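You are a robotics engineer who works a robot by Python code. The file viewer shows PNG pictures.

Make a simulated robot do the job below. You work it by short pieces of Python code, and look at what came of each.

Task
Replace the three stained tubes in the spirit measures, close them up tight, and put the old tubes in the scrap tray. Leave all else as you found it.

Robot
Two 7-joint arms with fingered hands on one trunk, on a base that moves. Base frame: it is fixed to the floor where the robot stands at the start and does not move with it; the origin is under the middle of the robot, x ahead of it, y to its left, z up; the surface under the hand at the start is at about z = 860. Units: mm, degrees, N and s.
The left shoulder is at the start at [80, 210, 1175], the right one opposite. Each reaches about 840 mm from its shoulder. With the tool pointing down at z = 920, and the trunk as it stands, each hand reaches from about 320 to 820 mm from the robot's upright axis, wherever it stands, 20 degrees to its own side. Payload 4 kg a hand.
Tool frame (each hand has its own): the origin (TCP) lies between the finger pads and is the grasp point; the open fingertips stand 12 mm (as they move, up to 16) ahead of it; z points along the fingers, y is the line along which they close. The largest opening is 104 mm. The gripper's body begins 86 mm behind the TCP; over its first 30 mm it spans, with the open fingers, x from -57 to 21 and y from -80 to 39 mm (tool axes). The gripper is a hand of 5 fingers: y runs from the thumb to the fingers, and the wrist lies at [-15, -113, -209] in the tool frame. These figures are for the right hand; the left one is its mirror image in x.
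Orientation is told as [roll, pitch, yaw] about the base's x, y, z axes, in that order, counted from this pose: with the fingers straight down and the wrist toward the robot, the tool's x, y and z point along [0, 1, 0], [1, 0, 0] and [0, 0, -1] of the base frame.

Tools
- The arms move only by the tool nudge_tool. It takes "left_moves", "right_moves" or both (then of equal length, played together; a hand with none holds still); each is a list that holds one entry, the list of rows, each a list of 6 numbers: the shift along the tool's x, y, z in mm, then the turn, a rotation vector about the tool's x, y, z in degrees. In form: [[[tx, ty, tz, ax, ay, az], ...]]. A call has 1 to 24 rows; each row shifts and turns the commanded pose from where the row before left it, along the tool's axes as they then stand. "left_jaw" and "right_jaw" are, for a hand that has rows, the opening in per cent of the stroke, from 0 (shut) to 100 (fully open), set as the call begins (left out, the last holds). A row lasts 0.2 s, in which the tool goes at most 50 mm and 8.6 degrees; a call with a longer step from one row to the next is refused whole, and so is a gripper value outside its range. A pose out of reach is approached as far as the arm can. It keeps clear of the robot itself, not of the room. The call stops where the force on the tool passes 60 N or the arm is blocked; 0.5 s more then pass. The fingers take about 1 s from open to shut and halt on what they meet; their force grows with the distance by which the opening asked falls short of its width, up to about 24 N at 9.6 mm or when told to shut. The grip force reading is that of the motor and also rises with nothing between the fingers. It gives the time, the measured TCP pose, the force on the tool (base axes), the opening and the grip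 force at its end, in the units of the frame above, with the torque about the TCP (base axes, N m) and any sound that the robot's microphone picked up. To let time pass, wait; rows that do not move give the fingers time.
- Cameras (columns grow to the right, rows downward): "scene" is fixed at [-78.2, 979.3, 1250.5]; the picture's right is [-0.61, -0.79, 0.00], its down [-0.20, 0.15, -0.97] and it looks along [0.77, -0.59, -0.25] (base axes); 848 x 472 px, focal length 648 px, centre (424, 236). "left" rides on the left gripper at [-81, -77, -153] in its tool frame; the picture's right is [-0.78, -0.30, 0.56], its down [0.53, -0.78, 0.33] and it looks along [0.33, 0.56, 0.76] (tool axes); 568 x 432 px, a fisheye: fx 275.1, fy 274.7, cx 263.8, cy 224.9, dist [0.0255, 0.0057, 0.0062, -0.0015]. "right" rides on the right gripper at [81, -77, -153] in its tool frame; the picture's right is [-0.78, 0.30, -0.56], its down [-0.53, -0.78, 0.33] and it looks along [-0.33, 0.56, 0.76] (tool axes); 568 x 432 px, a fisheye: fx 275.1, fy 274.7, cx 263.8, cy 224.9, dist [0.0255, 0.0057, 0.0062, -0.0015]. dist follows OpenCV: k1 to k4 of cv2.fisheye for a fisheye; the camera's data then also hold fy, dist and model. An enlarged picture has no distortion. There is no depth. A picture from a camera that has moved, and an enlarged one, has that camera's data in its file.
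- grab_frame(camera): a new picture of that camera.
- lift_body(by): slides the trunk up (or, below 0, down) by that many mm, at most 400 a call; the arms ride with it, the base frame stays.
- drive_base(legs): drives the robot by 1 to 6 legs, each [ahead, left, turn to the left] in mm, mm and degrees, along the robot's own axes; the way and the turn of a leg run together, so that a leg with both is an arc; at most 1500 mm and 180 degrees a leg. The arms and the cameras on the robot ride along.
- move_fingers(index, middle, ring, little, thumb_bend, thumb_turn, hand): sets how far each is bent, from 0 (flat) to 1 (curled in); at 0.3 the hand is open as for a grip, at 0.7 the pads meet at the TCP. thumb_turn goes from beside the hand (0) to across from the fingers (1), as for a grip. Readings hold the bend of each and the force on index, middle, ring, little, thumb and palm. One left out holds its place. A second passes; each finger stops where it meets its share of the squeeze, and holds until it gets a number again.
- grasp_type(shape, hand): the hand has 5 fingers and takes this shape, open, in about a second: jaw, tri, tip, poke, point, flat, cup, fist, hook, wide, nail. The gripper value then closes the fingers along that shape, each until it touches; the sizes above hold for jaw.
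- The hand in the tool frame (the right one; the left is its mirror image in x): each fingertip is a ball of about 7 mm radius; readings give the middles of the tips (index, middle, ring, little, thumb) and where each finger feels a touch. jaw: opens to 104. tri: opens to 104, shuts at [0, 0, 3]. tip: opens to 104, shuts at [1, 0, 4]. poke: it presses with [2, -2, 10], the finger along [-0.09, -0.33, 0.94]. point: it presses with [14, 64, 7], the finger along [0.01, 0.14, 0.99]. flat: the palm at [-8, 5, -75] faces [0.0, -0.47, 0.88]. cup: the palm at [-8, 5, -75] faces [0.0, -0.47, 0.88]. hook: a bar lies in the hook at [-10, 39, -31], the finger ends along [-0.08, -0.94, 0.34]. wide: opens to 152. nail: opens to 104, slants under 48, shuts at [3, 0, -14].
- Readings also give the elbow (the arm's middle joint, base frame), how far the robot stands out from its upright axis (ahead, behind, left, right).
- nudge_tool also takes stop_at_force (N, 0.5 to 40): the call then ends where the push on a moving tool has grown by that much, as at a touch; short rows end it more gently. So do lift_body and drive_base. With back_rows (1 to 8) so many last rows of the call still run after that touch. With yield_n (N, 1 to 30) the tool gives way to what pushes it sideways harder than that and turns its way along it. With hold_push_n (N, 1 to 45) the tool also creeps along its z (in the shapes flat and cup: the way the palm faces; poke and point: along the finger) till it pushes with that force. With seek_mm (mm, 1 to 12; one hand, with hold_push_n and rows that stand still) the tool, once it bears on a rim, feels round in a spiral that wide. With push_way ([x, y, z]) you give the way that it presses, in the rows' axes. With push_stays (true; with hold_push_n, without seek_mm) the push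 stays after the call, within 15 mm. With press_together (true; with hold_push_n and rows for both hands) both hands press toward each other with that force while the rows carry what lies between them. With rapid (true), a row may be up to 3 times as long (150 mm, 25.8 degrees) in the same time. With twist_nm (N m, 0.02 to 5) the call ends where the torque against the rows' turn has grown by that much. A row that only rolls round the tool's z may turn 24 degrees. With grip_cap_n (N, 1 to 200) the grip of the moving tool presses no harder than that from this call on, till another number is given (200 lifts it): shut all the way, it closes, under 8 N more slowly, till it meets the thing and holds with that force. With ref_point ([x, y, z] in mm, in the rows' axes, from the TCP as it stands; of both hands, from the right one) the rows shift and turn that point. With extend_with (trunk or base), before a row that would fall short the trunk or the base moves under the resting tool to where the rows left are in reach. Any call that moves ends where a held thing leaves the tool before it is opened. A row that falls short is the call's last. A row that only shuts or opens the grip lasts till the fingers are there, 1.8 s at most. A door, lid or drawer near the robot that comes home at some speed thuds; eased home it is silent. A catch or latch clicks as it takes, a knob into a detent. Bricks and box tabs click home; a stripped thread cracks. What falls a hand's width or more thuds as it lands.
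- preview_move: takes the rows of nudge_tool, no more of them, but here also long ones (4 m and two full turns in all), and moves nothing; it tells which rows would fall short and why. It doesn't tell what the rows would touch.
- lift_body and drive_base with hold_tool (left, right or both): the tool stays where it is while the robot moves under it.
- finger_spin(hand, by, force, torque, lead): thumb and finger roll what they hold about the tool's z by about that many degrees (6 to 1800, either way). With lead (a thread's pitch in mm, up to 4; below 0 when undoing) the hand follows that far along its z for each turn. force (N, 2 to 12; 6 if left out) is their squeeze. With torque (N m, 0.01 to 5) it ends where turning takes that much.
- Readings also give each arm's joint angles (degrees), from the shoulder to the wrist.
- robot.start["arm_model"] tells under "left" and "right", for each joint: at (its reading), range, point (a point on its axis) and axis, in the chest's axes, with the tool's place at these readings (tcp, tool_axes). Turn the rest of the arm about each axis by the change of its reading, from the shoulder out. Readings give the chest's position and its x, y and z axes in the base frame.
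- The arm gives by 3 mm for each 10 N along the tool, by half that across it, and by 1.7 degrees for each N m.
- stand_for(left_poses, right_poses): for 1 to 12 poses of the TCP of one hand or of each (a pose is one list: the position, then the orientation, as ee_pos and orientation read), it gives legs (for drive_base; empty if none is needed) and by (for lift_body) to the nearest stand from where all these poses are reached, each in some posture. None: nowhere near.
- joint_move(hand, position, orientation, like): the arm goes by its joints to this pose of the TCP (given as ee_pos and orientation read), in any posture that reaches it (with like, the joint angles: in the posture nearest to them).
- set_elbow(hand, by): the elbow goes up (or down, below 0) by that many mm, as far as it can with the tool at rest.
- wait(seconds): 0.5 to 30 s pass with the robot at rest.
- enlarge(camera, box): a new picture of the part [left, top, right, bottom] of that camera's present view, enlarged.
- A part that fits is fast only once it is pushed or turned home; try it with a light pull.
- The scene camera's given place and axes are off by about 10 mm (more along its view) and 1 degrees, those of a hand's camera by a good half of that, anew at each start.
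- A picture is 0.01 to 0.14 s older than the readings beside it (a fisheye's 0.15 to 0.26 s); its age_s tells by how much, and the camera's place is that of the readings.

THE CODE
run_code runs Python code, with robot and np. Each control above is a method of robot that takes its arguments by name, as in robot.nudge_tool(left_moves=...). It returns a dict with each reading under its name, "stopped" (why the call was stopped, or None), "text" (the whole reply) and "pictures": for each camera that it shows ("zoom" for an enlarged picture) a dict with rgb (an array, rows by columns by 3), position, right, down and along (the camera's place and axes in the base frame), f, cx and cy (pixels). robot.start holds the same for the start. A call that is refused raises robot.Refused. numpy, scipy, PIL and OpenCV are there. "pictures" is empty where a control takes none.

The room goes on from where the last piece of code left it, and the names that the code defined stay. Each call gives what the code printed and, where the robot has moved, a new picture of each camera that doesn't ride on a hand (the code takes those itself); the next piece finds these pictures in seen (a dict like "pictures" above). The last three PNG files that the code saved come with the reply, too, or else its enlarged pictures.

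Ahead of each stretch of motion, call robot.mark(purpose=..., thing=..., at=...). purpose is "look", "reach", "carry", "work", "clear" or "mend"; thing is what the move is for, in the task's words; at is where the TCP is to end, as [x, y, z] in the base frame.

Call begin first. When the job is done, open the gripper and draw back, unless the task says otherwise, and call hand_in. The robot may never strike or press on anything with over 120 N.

Request:
begin()

```text
The code runs in /workdir/runs/start0.
time: 0.0
left_ee_pos: [367.8, 411.9, 1080.5]
left_orientation: [0.0, 0.0, 0.0]
left_ft_force: [-0.5, -0.5, 0.7]
left_moment: [0.02, 0.03, -0.02]
left_finger_gap: 103.7
left_finger_force: 0.1
left_shape: jaw
left_bend: [0.3, 0.3, 0.3, 0.3, 0.3, 0.97]
left_finger forces: [0.0, 0.0, 0.0, 0.0, 0.0, 0.0]
left_fingertips: [[-6.2, 58.0, 3.3], [10.5, 58.7, 4.2], [28.2, 59.7, -0.1], [43.2, 56.6, -19.0], [0.4, -59.4, 2.0]]
left_joint angles: [78.6, 63.0, -30.5, 112.9, 68.7, -115.3, 5.0]
left_elbow: [123.3, 466.6, 1023.7]
right_ee_pos: [492.9, 24.3, 1178.7]
right_orientation: [-0.1, 0.1, 0.0]
right_ft_force: [-0.5, 0.6, 0.0]
right_moment: [0.02, 0.0, 0.0]
right_finger_gap: 103.6
right_finger_force: 0.1
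right_shape: jaw
right_bend: [0.3, 0.3, 0.3, 0.3, 0.3, 0.97]
right_finger forces: [0.1, 0.0, 0.0, 0.0, 0.0, 0.0]
right_fingertips: [[5.8, 58.2, 2.7], [-11.2, 59.2, 3.8], [-28.1, 58.5, 0.2], [-43.4, 57.0, -18.6], [0.7, -59.1, 2.0]]
right_joint angles: [-53.6, 82.8, 23.2, 82.2, -55.0, -115.4, -2.0]
right_elbow: [249.0, 30.4, 1118.7]
trunk travel left (down, up): [-550.0, 290.0]
robot x, y, heading: [-1.6, 3.3, -0.3]
stands out: [569.0, 270.0, 537.0, 298.0]
chest position: [2.3, 2.6, 1174.5]
chest axes: [[1.0, 0.0, -0.0021], [0.0, 1.0, -0.0019], [0.0021, 0.0019, 1.0]]
at 0 s; pictures: scene
```

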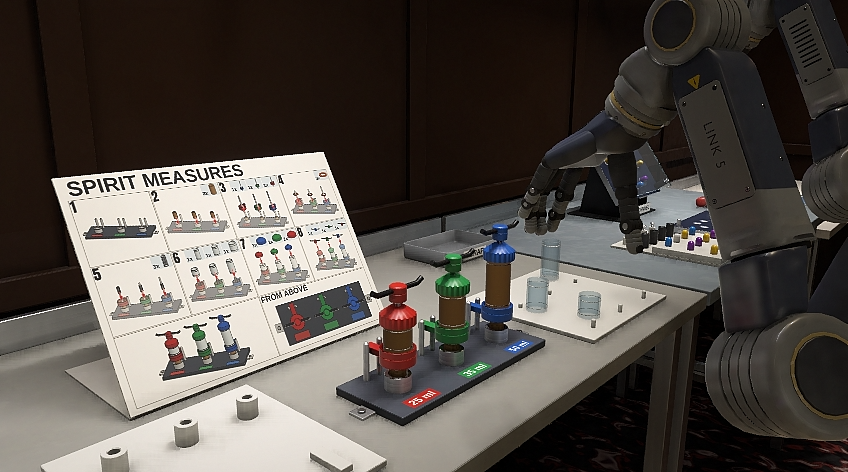

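```python
from PIL import Image
import cv2
def save(p,name):
    Image.fromarray(p['rgb']).save(name)
for i,box in enumerate([[40,140,220,290],[190,140,380,290],[80,270,380,420]]):
    r=robot.enlarge(camera='scene',box=box)
    print({k:v for k,v in r['pictures']['zoom'].items() if k!='rgb'}, r['pictures']['zoom']['rgb'].shape)
    save(r['pictures']['zoom'],f'z{i}.png')
print(robot.start.keys())
print(robot.start['arm_model'])
```

```text
{'position': array([ -78.2,  979.3, 1250.5]), 'right': array([-0.6099, -0.7925,  0.    ]), 'down': array([-0.1991,  0.1532, -0.9679]), 'along': array([ 0.7671, -0.5903, -0.2512]), 'f': 2040.3, 'cx': 1334.2, 'cy': 302.1, 'age_s': 0.04} (472, 848, 3)
{'position': array([ -78.2,  979.3, 1250.5]), 'right': array([-0.6099, -0.7925,  0.    ]), 'down': array([-0.1991,  0.1532, -0.9679]), 'along': array([ 0.7671, -0.5903, -0.2512]), 'f': 2040.3, 'cx': 861.4, 'cy': 302.1, 'age_s': 0.04} (472, 848, 3)
{'position': array([ -78.2,  979.3, 1250.5]), 'right': array([-0.6099, -0.7925,  0.    ]), 'down': array([-0.1991,  0.1532, -0.9679]), 'along': array([ 0.7671, -0.5903, -0.2512]), 'f': 1832.8, 'cx': 972.4, 'cy': -72.1, 'age_s': 0.04} (472, 848, 3)
dict_keys(['stopped', 'text', 'time', 'left_ee_pos', 'left_orientation', 'left_ft_force', 'left_moment', 'left_finger_gap', 'left_finger_force', 'left_shape', 'left_bend', 'left_finger forces', 'left_fingertips', 'left_joint angles', 'left_elbow', 'right_ee_pos', 'right_orientation', 'right_ft_force', 'right_moment', 'right_finger_gap', 'right_finger_force', 'right_shape', 'right_bend', 'right_finger forces', 'right_fingertips', 'right_joint angles', 'right_elbow', 'trunk travel left (down, up)', 'robot x, y, heading', 'stands out', 'chest position', 'chest axes', 'pictures', 'arm_model'])
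{'left': {'at': [78.61, 63.03, -30.49, 112.94, 68.73, -115.34, 5.02], 'range': [[-107.0, 107.0], [-66.0, 124.0], [-147.0, 147.0], [2.0, 147.0], [-164.0, 164.0], [-115.0, 115.0], [-172.0, 172.0]], 'point': [[77.4, 207.6, 70.7], [77.5, 207.8, 0.7], [93.5, 286.5, -40.0], [119.2, 464.5, -150.2], [155.5, 438.3, -62.9], [249.1, 421.7, 117.6], [291.4, 421.8, 61.8]], 'axis': [[-0.0021, -0.0019, 1.0], [0.9803, -0.1975, 0.0017], [-0.177, -0.8746, 0.4515], [0.8002, -0.3949, -0.4513], [-0.4586, 0.0818, -0.8849], [-0.0698, -0.996, -0.0559], [-0.6043, -0.0023, 0.7968]], 'slides': [False, False, False, False, False, False, False], 'tcp': [363.2, 407.3, -91.3], 'tool_axes': [[0.0, 1.0, 0.0029], [1.0, 0.0, 0.0031], [0.0031, 0.0029, -1.0]]}, 'right': {'at': [-53.57, 82.78, 23.21, 82.17, -55.0, -115.37, -1.98], 'range': [[-107.0, 107.0], [-66.0, 124.0], [-147.0, 147.0], [2.0, 147.0], [-164.0, 164.0], [-115.0, 115.0], [-172.0, 172.0]], 'point': [[77.4, -212.4, 69.9], [77.5, -212.2, -0.1], [130.6, -140.4, -11.2], [246.7, 30.2, -55.3], [280.2, 10.8, 34.8], [374.2, 4.2, 215.8], [416.5, 4.3, 160.0]], 'axis': [[0.0021, 0.0019, -1.0], [0.8046, -0.5938, 0.0006], [0.5893, 0.7985, -0.1229], [0.711, -0.5848, -0.3905], [0.4604, -0.0326, 0.8871], [-0.0276, -0.9994, -0.0225], [0.6044, 0.0012, -0.7967]], 'slides': [False, False, False, False, False, False, False], 'tcp': [488.3, 19.5, 7.0], 'tool_axes': [[0.0001, 1.0, 0.0016], [1.0, -0.0001, 0.0032], [0.0032, 0.0016, -1.0]]}}
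at 0 s; pictures: z0.png, z1.png, z2.png
```

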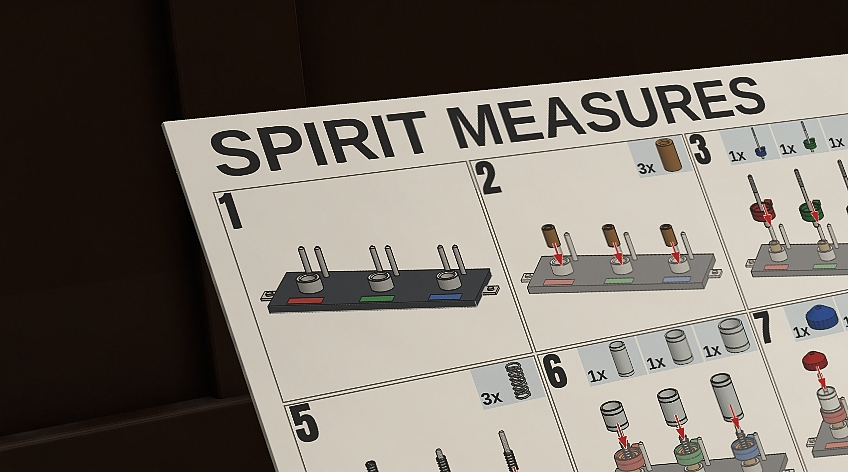

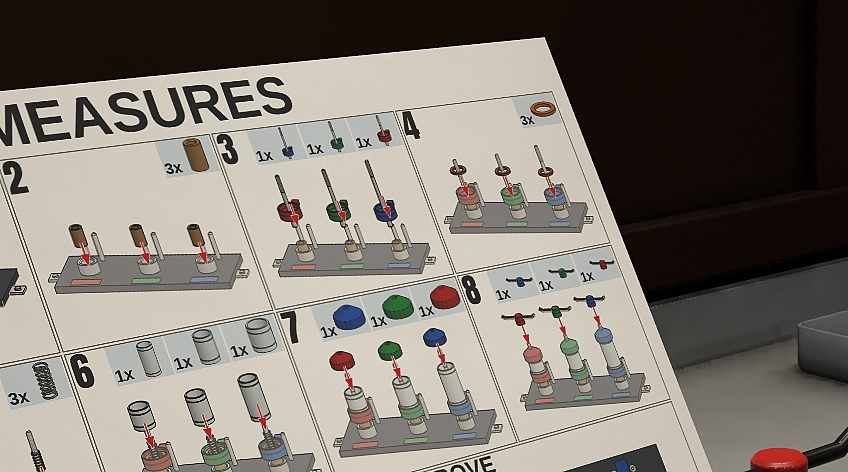

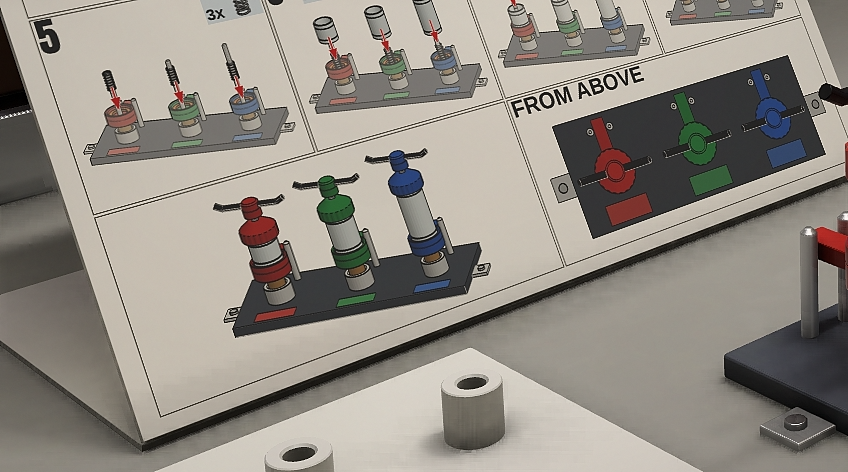

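```python
for i,box in enumerate([[350,210,560,420],[500,225,680,350],[380,215,520,290]]):
    r=robot.enlarge(camera='scene',box=box)
    save(r['pictures']['zoom'],f'z{i}.png')
```

```text
at 0 s; pictures: z0.png, z1.png, z2.png
```

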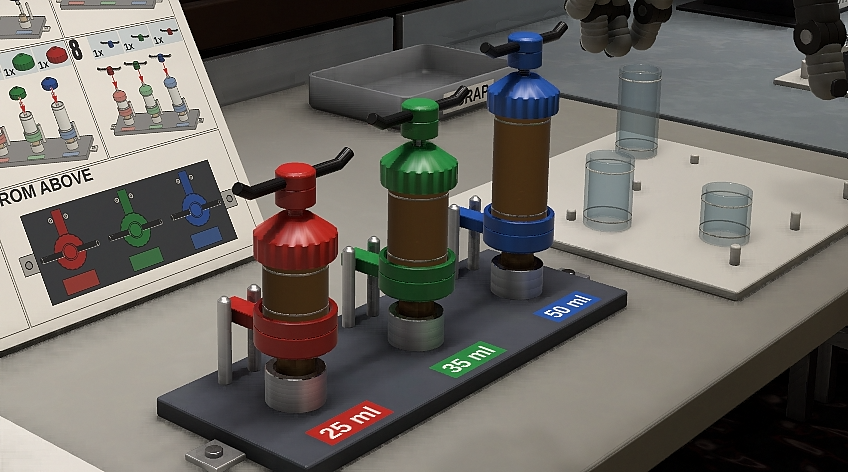

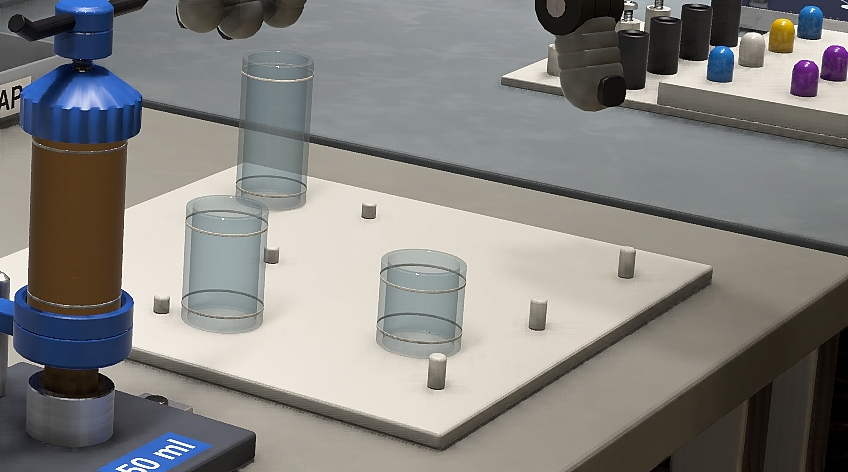

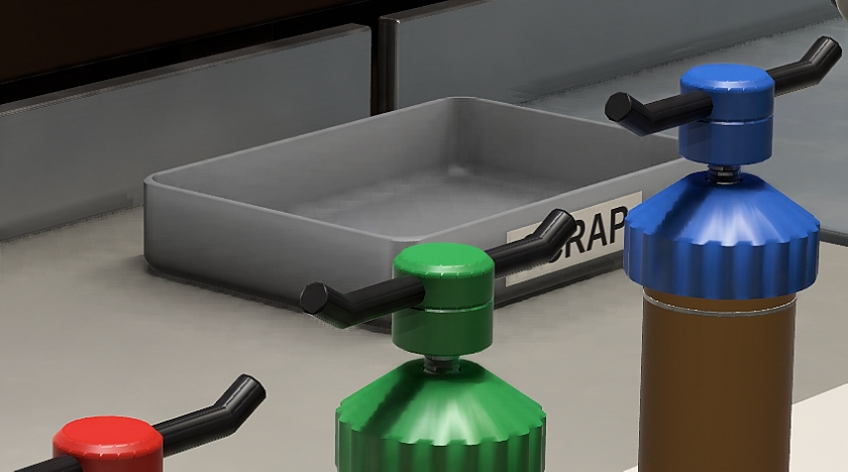

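```python
for c in ['left','right']:
    r=robot.grab_frame(camera=c)
    p=r['pictures'][c]
    print({k:v for k,v in p.items() if k!='rgb'})
    Image.fromarray(p['rgb']).resize((1136,864),Image.LANCZOS).save(f'{c}.png')
r=robot.enlarge(camera='scene',box=[30,370,400,472]);save(r['pictures']['zoom'],'z0.png')
```

```text
{'position': array([ 291.5,  329.6, 1232.6]), 'right': array([-0.2972, -0.7763, -0.556 ]), 'down': array([-0.777 ,  0.535 , -0.3318]), 'along': array([ 0.555 ,  0.3334, -0.7621]), 'f': 275.1, 'cx': 263.8, 'cy': 224.9, 'fy': 274.7, 'dist': array([ 0.0255,  0.0057,  0.0062, -0.0015]), 'model': 'fisheye', 'age_s': 0.22}
{'position': array([ 417.1,  105.5, 1332.9]), 'right': array([ 0.2962, -0.7756,  0.5574]), 'down': array([-0.7774, -0.5349, -0.3311]), 'along': array([ 0.5549, -0.3351, -0.7613]), 'f': 275.1, 'cx': 263.8, 'cy': 224.9, 'fy': 274.7, 'dist': array([ 0.0255,  0.0057,  0.0062, -0.0015]), 'model': 'fisheye', 'age_s': 0.249}
at 0 s; pictures: left.png, right.png, z0.png
```

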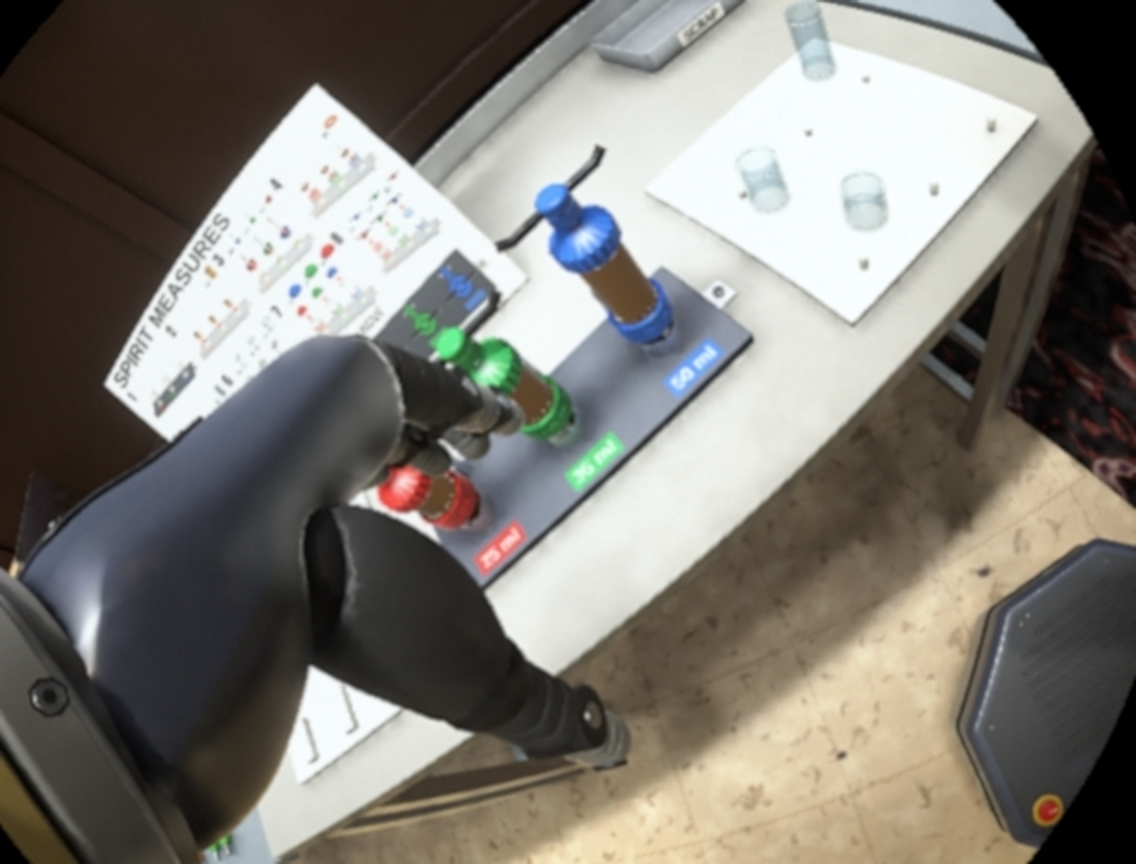

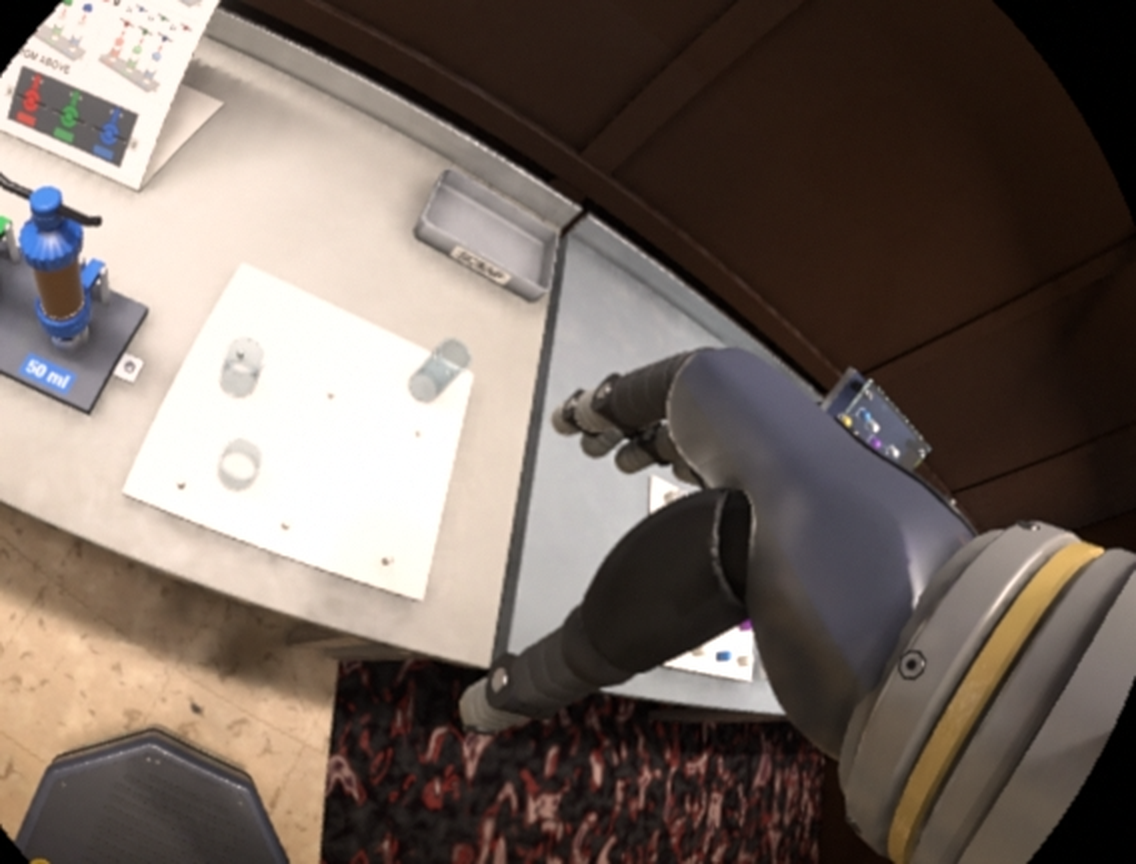

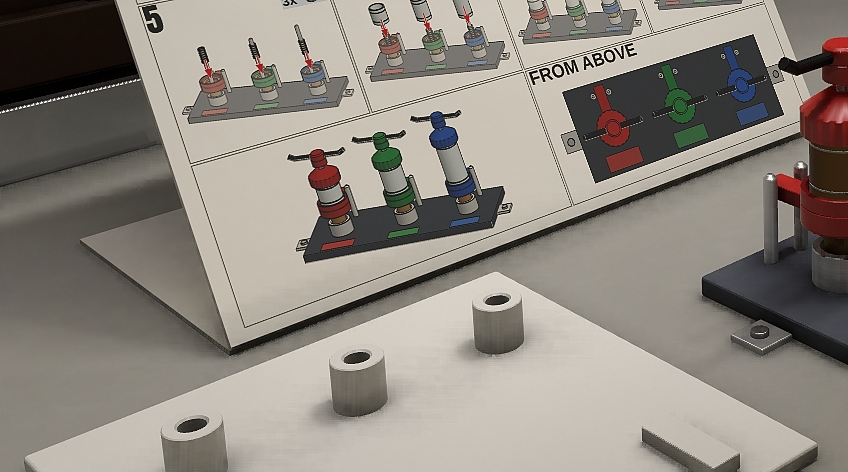

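```python
for i,box in enumerate([[215,165,350,240],[160,235,295,310],[235,215,370,290]]):
    r=robot.enlarge(camera='scene',box=box)
    save(r['pictures']['zoom'],f'z{i}.png')
```

```text
at 0 s; pictures: z0.png, z1.png, z2.png
```

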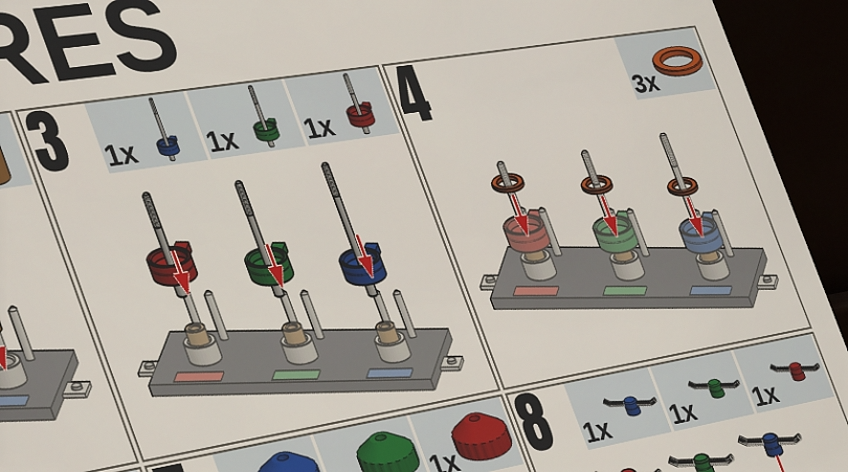

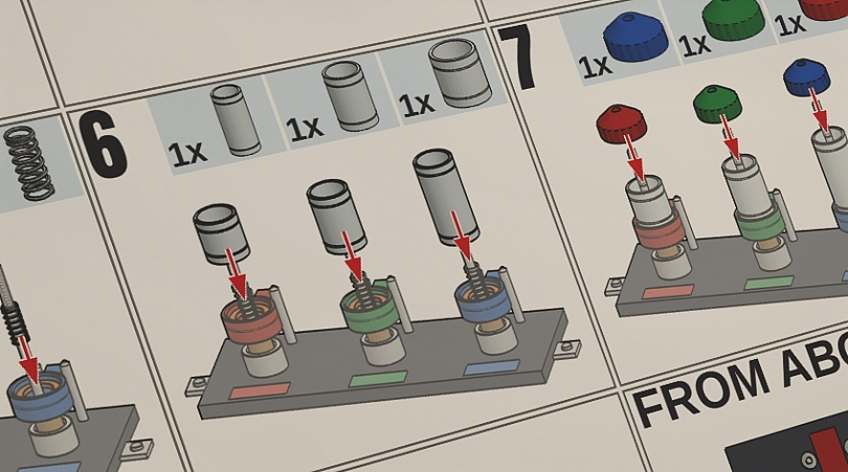

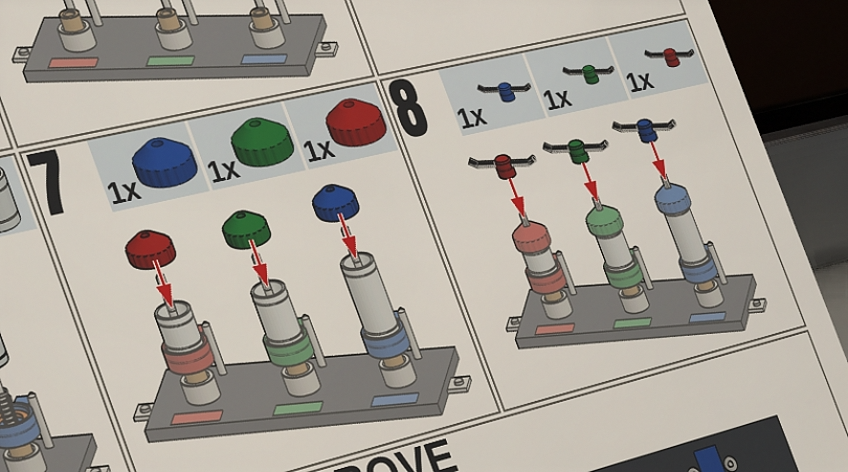

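```python
for i,box in enumerate([[335,272,465,345],[335,330,465,403],[435,215,565,288]]):
    r=robot.enlarge(camera='scene',box=box)
    save(r['pictures']['zoom'],f'z{i}.png')
```

```text
at 0 s; pictures: z0.png, z1.png, z2.png
```

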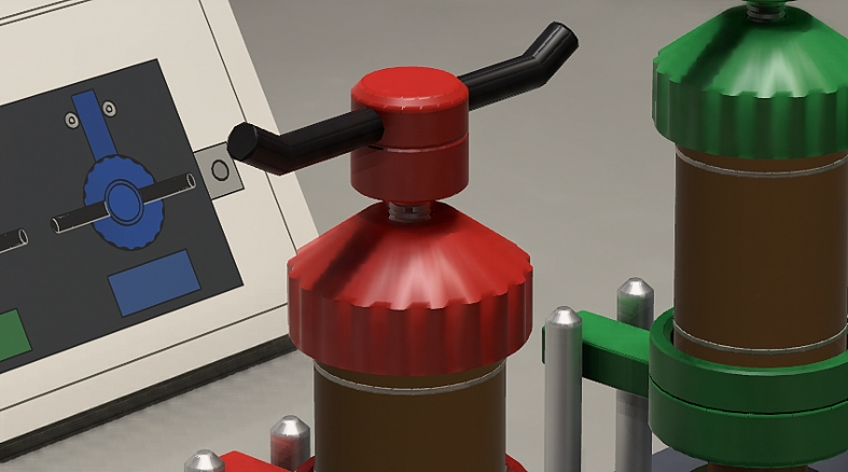

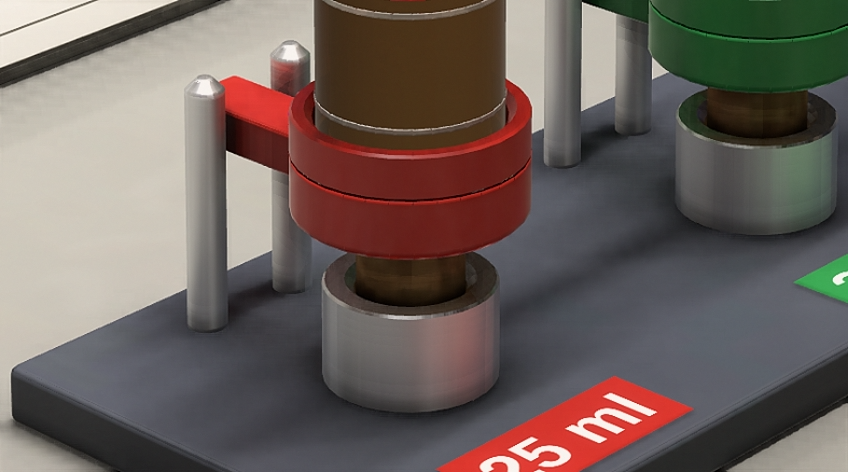

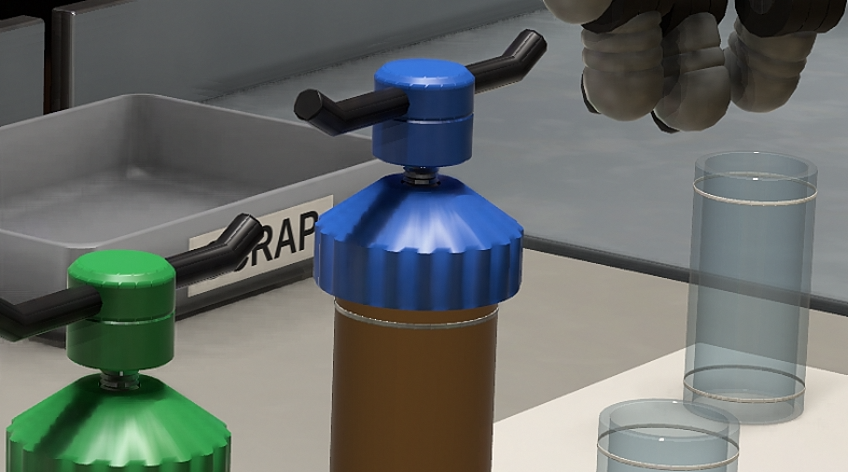

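```python
import pickle
from scipy.spatial.transform import Rotation as Rot
PICS={}
last=robot.start
R0=np.array([[0,1,0],[1,0,0],[0,0,-1.]]).T
def Rof(o): return Rot.from_euler('xyz',o,degrees=True).as_matrix()@R0
def pose(r,h): return np.array(r[h+'_ee_pos'],float),Rof(r[h+'_orientation'])
def shot(name,cam,box=None,scale=None):
    global last
    if box is None:
        r=robot.grab_frame(camera=cam); p=dict(r['pictures'][cam])
    else:
        r=robot.enlarge(camera=cam,box=[int(b) for b in box]); p=dict(r['pictures']['zoom'])
    p['cam']=cam
    if cam!='scene':
        src=r if (cam+'_ee_pos') in r else last
        p['tool']=pose(src,cam)
    PICS[name]=p
    im=Image.fromarray(p['rgb'])
    if scale: im=im.resize((int(im.width*scale),int(im.height*scale)),Image.LANCZOS)
    im.save(name+'.png')
    return p
p=shot('L0a','left',[170,50,400,310]); print({k:v for k,v in p.items() if k!='rgb'},p['rgb'].shape)
p=shot('L0b','left',[290,0,540,180]); print({k:v for k,v in p.items() if k!='rgb'},p['rgb'].shape)
p=shot('R0a','right',[50,110,260,310]); print({k:v for k,v in p.items() if k!='rgb'},p['rgb'].shape)
print(robot.grab_frame(camera='left').keys())
```

```text
{'position': array([ 291.5,  329.6, 1232.6]), 'right': array([-0.2972, -0.7763, -0.556 ]), 'down': array([-0.777 ,  0.535 , -0.3318]), 'along': array([ 0.555 ,  0.3334, -0.7621]), 'f': 495.9, 'cx': 230.7, 'cy': 395.9, 'age_s': 0.22, 'cam': 'left', 'tool': (array([ 367.8,  411.9, 1080.5]), array([[ 0.,  1.,  0.],
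       [ 1.,  0.,  0.],
       [ 0.,  0., -1.]]))} (568, 568, 3)
{'position': array([ 291.5,  329.6, 1232.6]), 'right': array([-0.2972, -0.7763, -0.556 ]), 'down': array([-0.777 ,  0.535 , -0.3318]), 'along': array([ 0.555 ,  0.3334, -0.7621]), 'f': 277.3, 'cx': -26.9, 'cy': 594.5, 'age_s': 0.22, 'cam': 'left', 'tool': (array([ 367.8,  411.9, 1080.5]), array([[ 0.,  1.,  0.],
       [ 1.,  0.,  0.],
       [ 0.,  0., -1.]]))} (568, 568, 3)
{'position': array([ 417.1,  105.5, 1332.9]), 'right': array([ 0.2962, -0.7756,  0.5574]), 'down': array([-0.7774, -0.5349, -0.3311]), 'along': array([ 0.5549, -0.3351, -0.7613]), 'f': 560.8, 'cx': 575.4, 'cy': 327.6, 'age_s': 0.249, 'cam': 'right', 'tool': (array([ 492.9,   24.3, 1178.7]), array([[-3.04617110e-06,  9.99998477e-01, -1.74532571e-03],
       [ 9.99998477e-01,  2.11758237e-22, -1.74532837e-03],
       [-1.74532571e-03, -1.74532837e-03, -9.99996954e-01]]))} (568, 568, 3)
dict_keys(['stopped', 'text', 'taken', 'pictures'])
at 0 s; pictures: L0a.png, L0b.png, R0a.png
```

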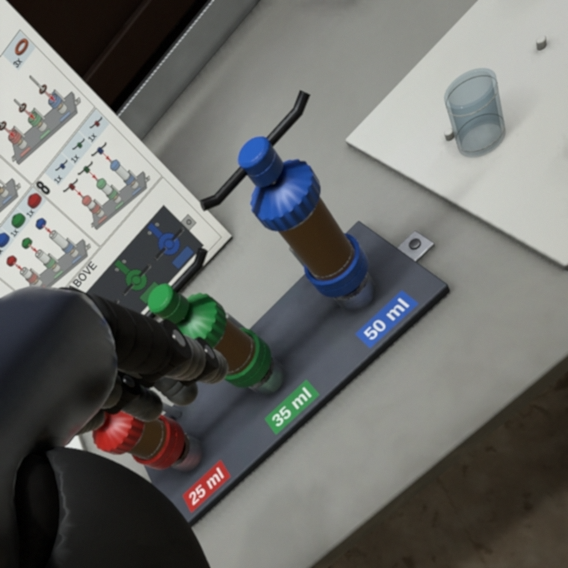

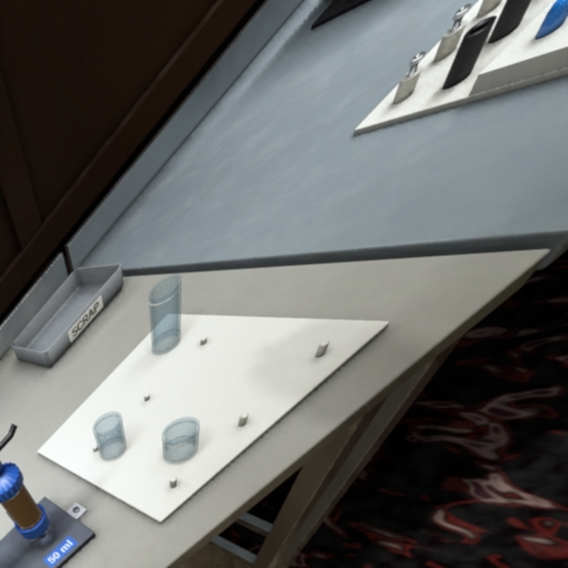

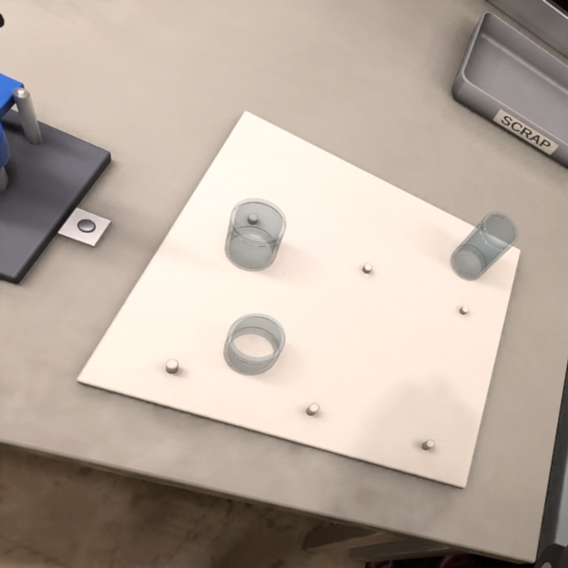

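```python
p=shot('S0a','scene',[500,225,680,350])
p=shot('S0b','scene',[325,330,555,440])
p=shot('S0c','scene',[360,215,540,315])
```

```text
at 0 s; pictures: S0a.png, S0b.png, S0c.png
```

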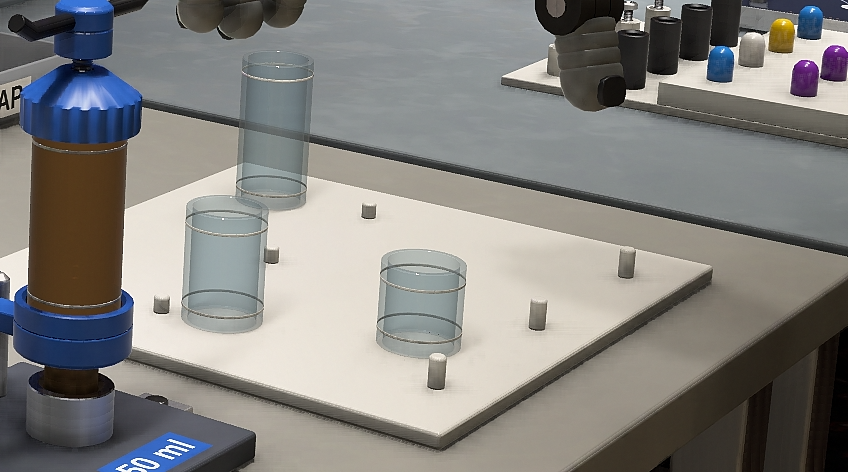

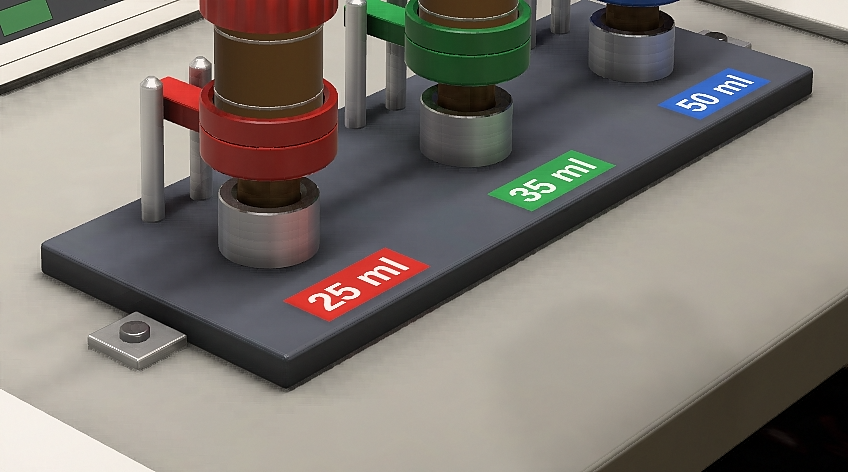

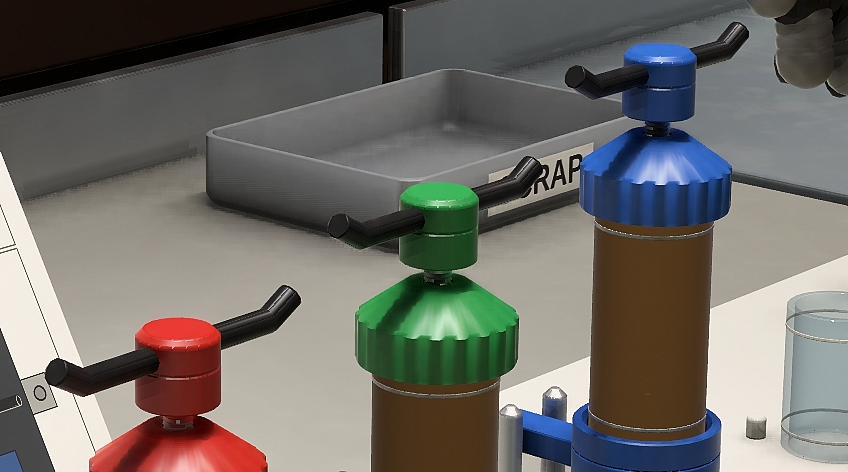

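```python
p=shot('L0c','left',[235,65,385,215],1.5)
p=shot('L0d','left',[360,10,520,170],1.5)
p=shot('R0b','right',[0,80,110,215],1.5)
```

```text
at 0 s; pictures: L0c.png, L0d.png, R0b.png
```

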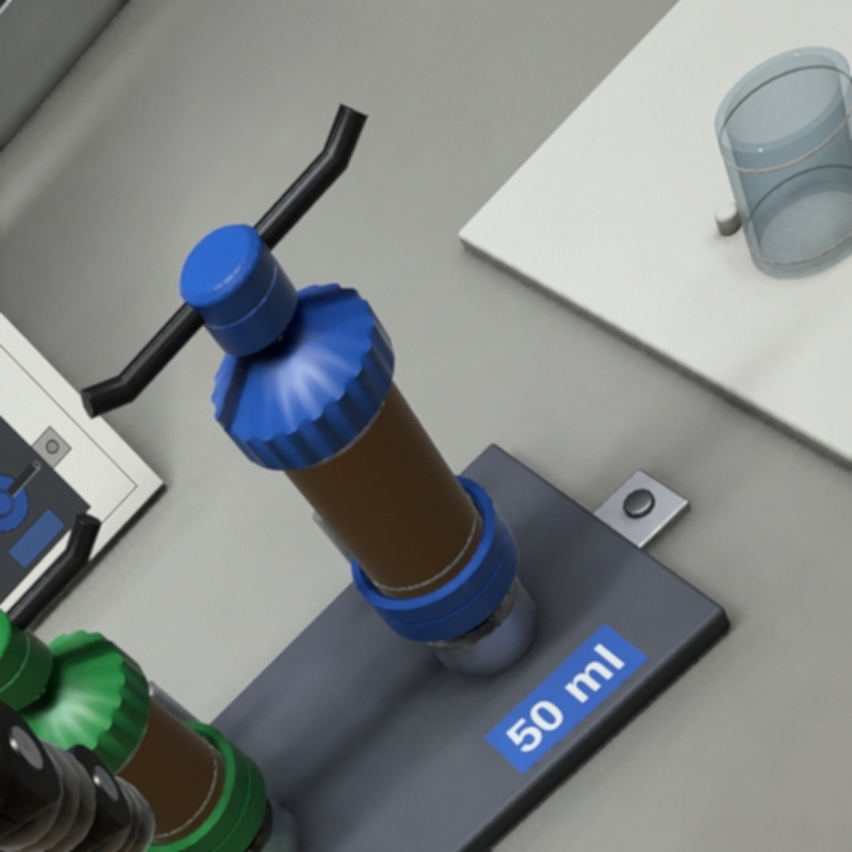

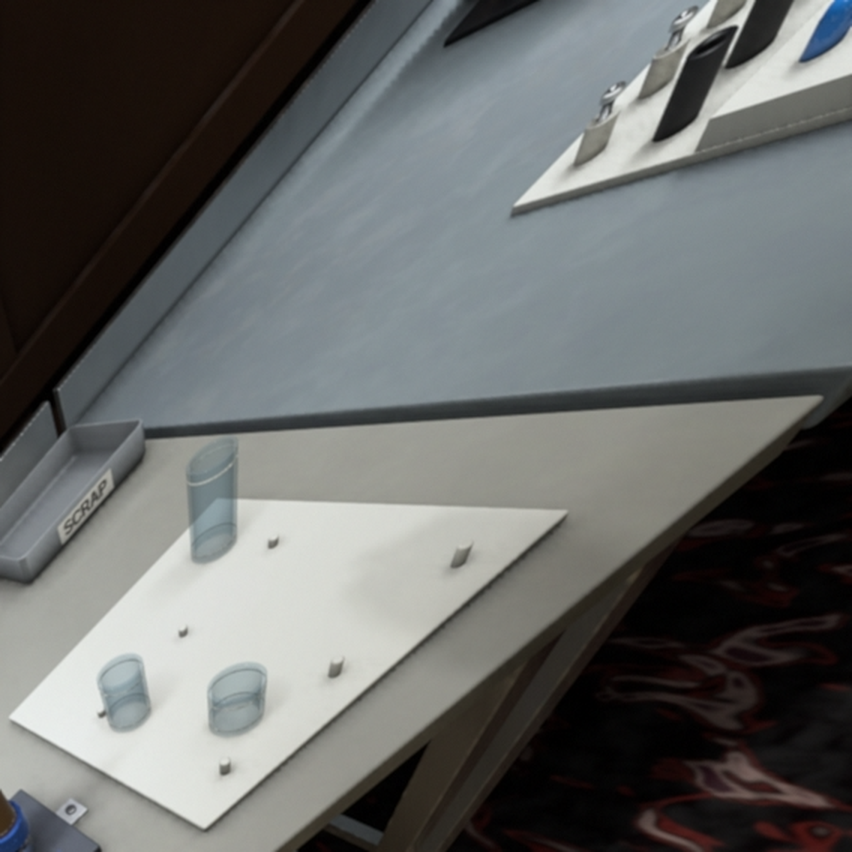

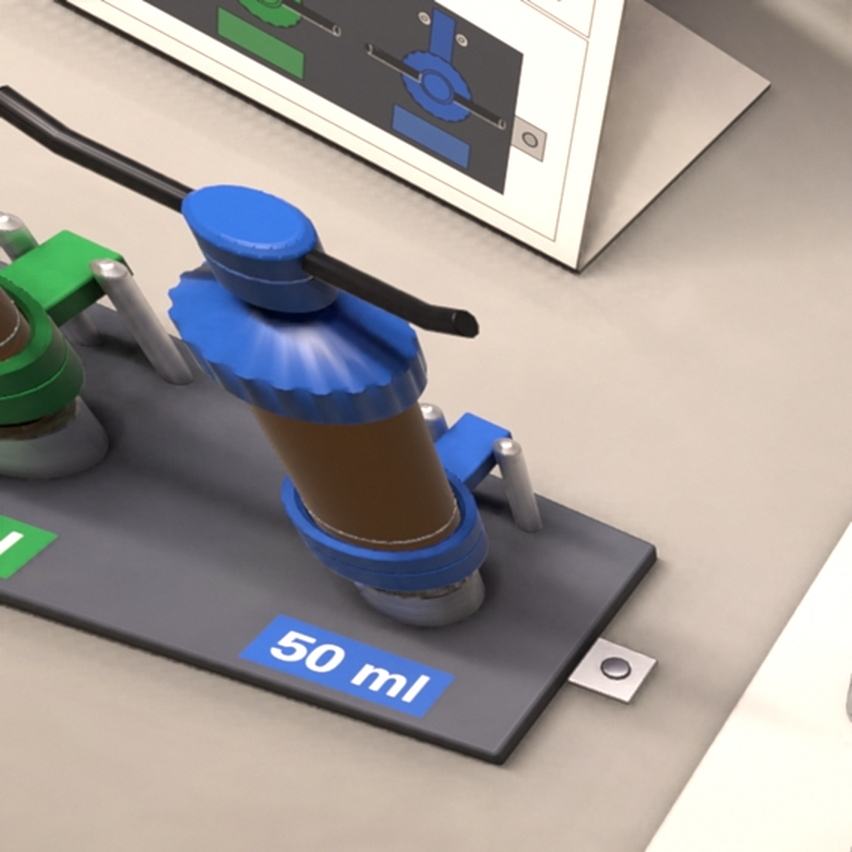

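```python
from scipy.optimize import least_squares
np.set_printoptions(precision=1,suppress=True,linewidth=150)
OBS=[]
def ob(pic,s,**kw):
    for k,(u,v) in kw.items():
        OBS.append((pic,k,(u+0.5)/s-0.5,(v+0.5)/s-0.5))
ob('S0b',1,l50d=(658,105),l50a=(694,119),l50b=(770,83),l50c=(735,71),l35d=(488,194),l35a=(528,211),l35b=(616,166),l35c=(576,151),l25d=(283,301),l25a=(328,322),l25b=(431,266),l25c=(386,248),fNR=(813,69))
ob('L0c',1.5,l50d=(484,737),l50a=(522,773),l50b=(647,657),l50c=(607,624),fNR=(724,609),fFR=(494,444),scR=(640,501),pD=(459,236),topB=(220,265),tipBR=(353,110),tipBL=(88,402),q1=(726,212))
ob('R0b',1.5,l50d=(278,614),l50a=(239,657),l50b=(424,717),l50c=(454,676),fNR=(499,755),fFR=(655,546),scR=(616,666),topB=(249,221),tipBR=(466,323),l35b=(5,578),l35c=(57,532))
ob('L0a',1,l25d=(183,495),l25a=(195,511),l25b=(231,476),l25c=(219,460),l35d=(264,416),l35a=(278,434),l35b=(319,397),l35c=(304,380),topG=(160,298))
ob('S0c',1,topB=(660,51),topG=(439,192),tipBL=(575,76),tipBR=(738,27))
ob('S0a',1,p1=(437,356),p2=(538,300),p3=(627,249),q1=(161,297),q2=(272,248),q3=(369,204),pA=(440,436),pB=(712,266))
ob('R0a',1,p1=(171.5,366),p2=(313,408),p3=(430,444),q1=(252,218),q2=(368,267.5),q3=(464.5,310),pA=(78,380),pB=(466,486),pD=(245,111))
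ob('L0d',1.5,p1=(225,763),p2=(337,660),p3=(466,544),q2=(183,628),q3=(273,539),pA=(205,827),pB=(567,511))
CAL={'scene':np.zeros(6),'left':np.zeros(6),'right':np.zeros(6)}
def campose(p,cal=None):
    c=(cal or CAL)[p['cam']]
    R=np.array([p['right'],p['down'],p['along']]).T
    U,_,Vt=np.linalg.svd(R);R=U@Vt
    return np.array(p['position'])+R@c[:3], R@Rot.from_rotvec(np.radians(c[3:])).as_matrix()
def proj(p,X,cal=None):
    if isinstance(p,str):p=PICS[p]
    o,R=campose(p,cal); x=(np.asarray(X,float)-o)@R
    if p.get('model')=='fisheye':
        r=np.hypot(x[...,0],x[...,1]);th=np.arctan2(r,x[...,2]);k=p['dist']
        td=th*(1+k[0]*th**2+k[1]*th**4+k[2]*th**6+k[3]*th**8)
        return np.stack([p['cx']+p['f']*td*x[...,0]/r,p['cy']+p['fy']*td*x[...,1]/r],-1)
    return np.stack([p['cx']+p['f']*x[...,0]/x[...,2],p['cy']+p['f']*x[...,1]/x[...,2]],-1)
def ray(p,u,v,s=1,cal=None):
    if isinstance(p,str):p=PICS[p]
    u=(u+0.5)/s-0.5;v=(v+0.5)/s-0.5
    o,R=campose(p,cal)
    if p.get('model')=='fisheye':
        K=np.array([[p['f'],0,p['cx']],[0,p['fy'],p['cy']],[0,0,1]])
        a=cv2.fisheye.undistortPoints(np.array([[[u,v]]],float),K,np.array(p['dist']))[0,0]
        d=np.array([a[0],a[1],1])
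    else: d=np.array([(u-p['cx'])/p['f'],(v-p['cy'])/p['f'],1])
    d=R@d
    return o,d/np.linalg.norm(d)
def onz(p,u,v,z,s=1):
    o,d=ray(p,u,v,s);return o+d*(z-o[2])/d[2]
def tri(rays):
    A=np.zeros((3,3));b=np.zeros(3)
    for o,d in rays:
        M=np.eye(3)-np.outer(d,d);A+=M;b+=M@o
    return np.linalg.solve(A,b)
def BA(extra=None,verbose=True):
    global CAL,PT
    names=sorted({o[1] for o in OBS})
    names=[n for n in names if sum(o[1]==n for o in OBS)>1]
    obs=[o for o in OBS if o[1] in names]
    X0=np.array([tri([ray(o[0],o[2],o[3]) for o in obs if o[1]==n]) for n in names])
    RAYS=[ray(o[0],o[2],o[3],cal={k:np.zeros(6) for k in CAL}) for o in obs]
    base={o[0]:campose(PICS[o[0]],{k:np.zeros(6) for k in CAL}) for o in obs}
    dl=[base[o[0]][1].T@r[1] for o,r in zip(obs,RAYS)]
    idx=[names.index(o[1]) for o in obs]
    def res(x,det=False):
        cal={'scene':x[:6],'left':x[6:12],'right':x[12:18]};X=x[18:].reshape(-1,3)
        dR={k:Rot.from_rotvec(np.radians(c[3:])).as_matrix() for k,c in cal.items()}
        out=[]
        for o,d,i in zip(obs,dl,idx):
            cam=PICS[o[0]]['cam'];o0,R=base[o[0]]
            oo=o0+R@cal[cam][:3];dd=R@dR[cam]@d
            e=np.cross(X[i]-oo,dd)
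            out.append(e/0.5)
        if det:return out
        pri=[x[:3]/[7,7,12],x[3:6]/0.7,x[6:9]/3.5,x[9:12]/0.4,x[12:15]/3.5,x[15:18]/0.4]
        ex=extra(dict(zip(names,X)),cal) if extra else []
        return np.concatenate(out+pri+[np.array(ex,float)])
    s=least_squares(res,np.concatenate([CAL['scene'],CAL['left'],CAL['right'],X0.ravel()]),loss='soft_l1',f_scale=2)
    x=s.x;CAL={'scene':x[:6],'left':x[6:12],'right':x[12:18]};PT=dict(zip(names,x[18:].reshape(-1,3)))
    e=[np.linalg.norm(v)*0.5 for v in res(x,True)]
    cov=np.linalg.inv(s.jac.T@s.jac);sd=np.sqrt(np.diag(cov))
    if verbose:
        print('rms',np.sqrt(np.mean(np.square(e))),[(o[0],o[1],round(v,1)) for o,v in zip(obs,e) if v>0.8])
        for k in CAL:print(k,np.round(CAL[k],2).tolist())
        for i,n in enumerate(names):print(n,PT[n],sd[18+3*i:21+3*i])
def extra(P,cal):
    e=[]
    ls=[k for k in P if k[0]=='l' and k[1].isdigit()]
    m=np.mean([P[k][2] for k in ls]);e+=[(P[k][2]-m)/0.2 for k in ls]
    for g in (['pA','pB','pD'],['p1','p2','p3'],['q1','q2','q3']):
        m=np.mean([P[k][2] for k in g]);e+=[(P[k][2]-m)/0.2 for k in g]
    return e
BA(extra)
```

```text
rms 0.7451077719218113 [('S0b', 'l50a', np.float64(1.7)), ('S0b', 'l50b', np.float64(0.8)), ('S0b', 'l50c', np.float64(2.0)), ('S0b', 'l35d', np.float64(0.9)), ('S0b', 'l35a', np.float64(1.2)), ('S0b', 'l35c', np.float64(2.2)), ('S0b', 'l25a', np.float64(1.1)), ('S0b', 'l25c', np.float64(0.9)), ('R0b', 'l50a', np.float64(1.1)), ('R0b', 'l50c', np.float64(0.9)), ('L0a', 'l25a', np.float64(1.8)), ('L0a', 'l25c', np.float64(1.1)), ('L0a', 'l35d', np.float64(0.9)), ('L0a', 'l35a', np.float64(1.5)), ('L0a', 'l35b', np.float64(0.9)), ('L0a', 'l35c', np.float64(1.4)), ('S0a', 'p1', np.float64(1.1)), ('S0a', 'pB', np.float64(0.9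)), ('R0a', 'p1', np.float64(0.9)), ('R0a', 'q1', np.float64(0.9)), ('R0a', 'pB', np.float64(1.2))]
scene [5.8, -0.32, 13.36, 0.76, -0.07, -0.62]
left [-1.59, -3.07, 7.57, 0.08, 0.36, 0.23]
right [-0.53, 3.81, -6.76, 0.12, -0.16, -0.4]
fFR [635.5 303.5 873.3] [5.  3.3 6. ]
fNR [525.9 281.  873.3] [4.1 3.  5.8]
l25a [474.7 558.3 874.6] [3.9 4.6 5.8]
l25b [484.  510.7 874.8] [3.9 4.2 5.8]
l25c [503.1 515.6 874.9] [4.  4.2 5.8]
l25d [493.6 563.6 874.8] [4.  4.6 5.8]
l35a [495.4 456.8 874.7] [4.  3.8 5.8]
l35b [503.5 409.3 874.8] [4.  3.5 5.8]
l35c [523.7 413.3 874.9] [4.1 3.5 5.8]
l35d [515.6 460.3 874.8] [4.1 3.8 5.8]
l50a [515.9 355.2 874.7] [4.1 3.2 5.8]
l50b [525.5 306.  874.7] [4.1 3.1 5.8]
l50c [543.4 309.5 874.8] [4.2 3.1 5.8]
l50d [534.2 358.7 874.8] [4.2 3.3 5.8]
p1 [519.2 178.6 883.5] [4.1 3.1 5.7]
p2 [538.6  85.9 883.5] [4.4 3.6 5.7]
p3 [557.3  -7.4 883.6] [4.6 4.4 5.7]
pA [488.3 215.7 869.1] [3.9 3.  5.9]
pB [543.7 -56.1 869.1] [4.7 4.9 5.9]
pD [738.1 267.4 869.1] [6.1 3.5 5.9]
q1 [651.1 205.1 876.8] [5.1 3.3 5.9]
q2 [669.7 112.  876.8] [5.4 3.7 5.9]
q3 [687.6  20.1 876.8] [5.7 4.4 5.9]
scR [580.5 279.3 869.6] [4.6 3.1 6. ]
tipBL [ 562.1  381.4 1044.8] [4.2 3.4 4.4]
tipBR [ 578.5  298.3 1045.4] [4.3 3.  4.4]
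topB [ 569.6  339.9 1044.8] [4.2 3.2 4.4]
topG [ 548.8  442.4 1022.1] [4.1 3.7 4.5]
at 0 s; pictures: none, as the robot has not moved
```

```python
p=shot('R0c','right',[195,70,295,160],1.5)
p=shot('R0d','right',[95,155,165,255],1.5)
p=shot('R0e','right',[190,160,250,220],1.5)
```

```text
at 0 s; pictures: R0c.png, R0d.png, R0e.png
```

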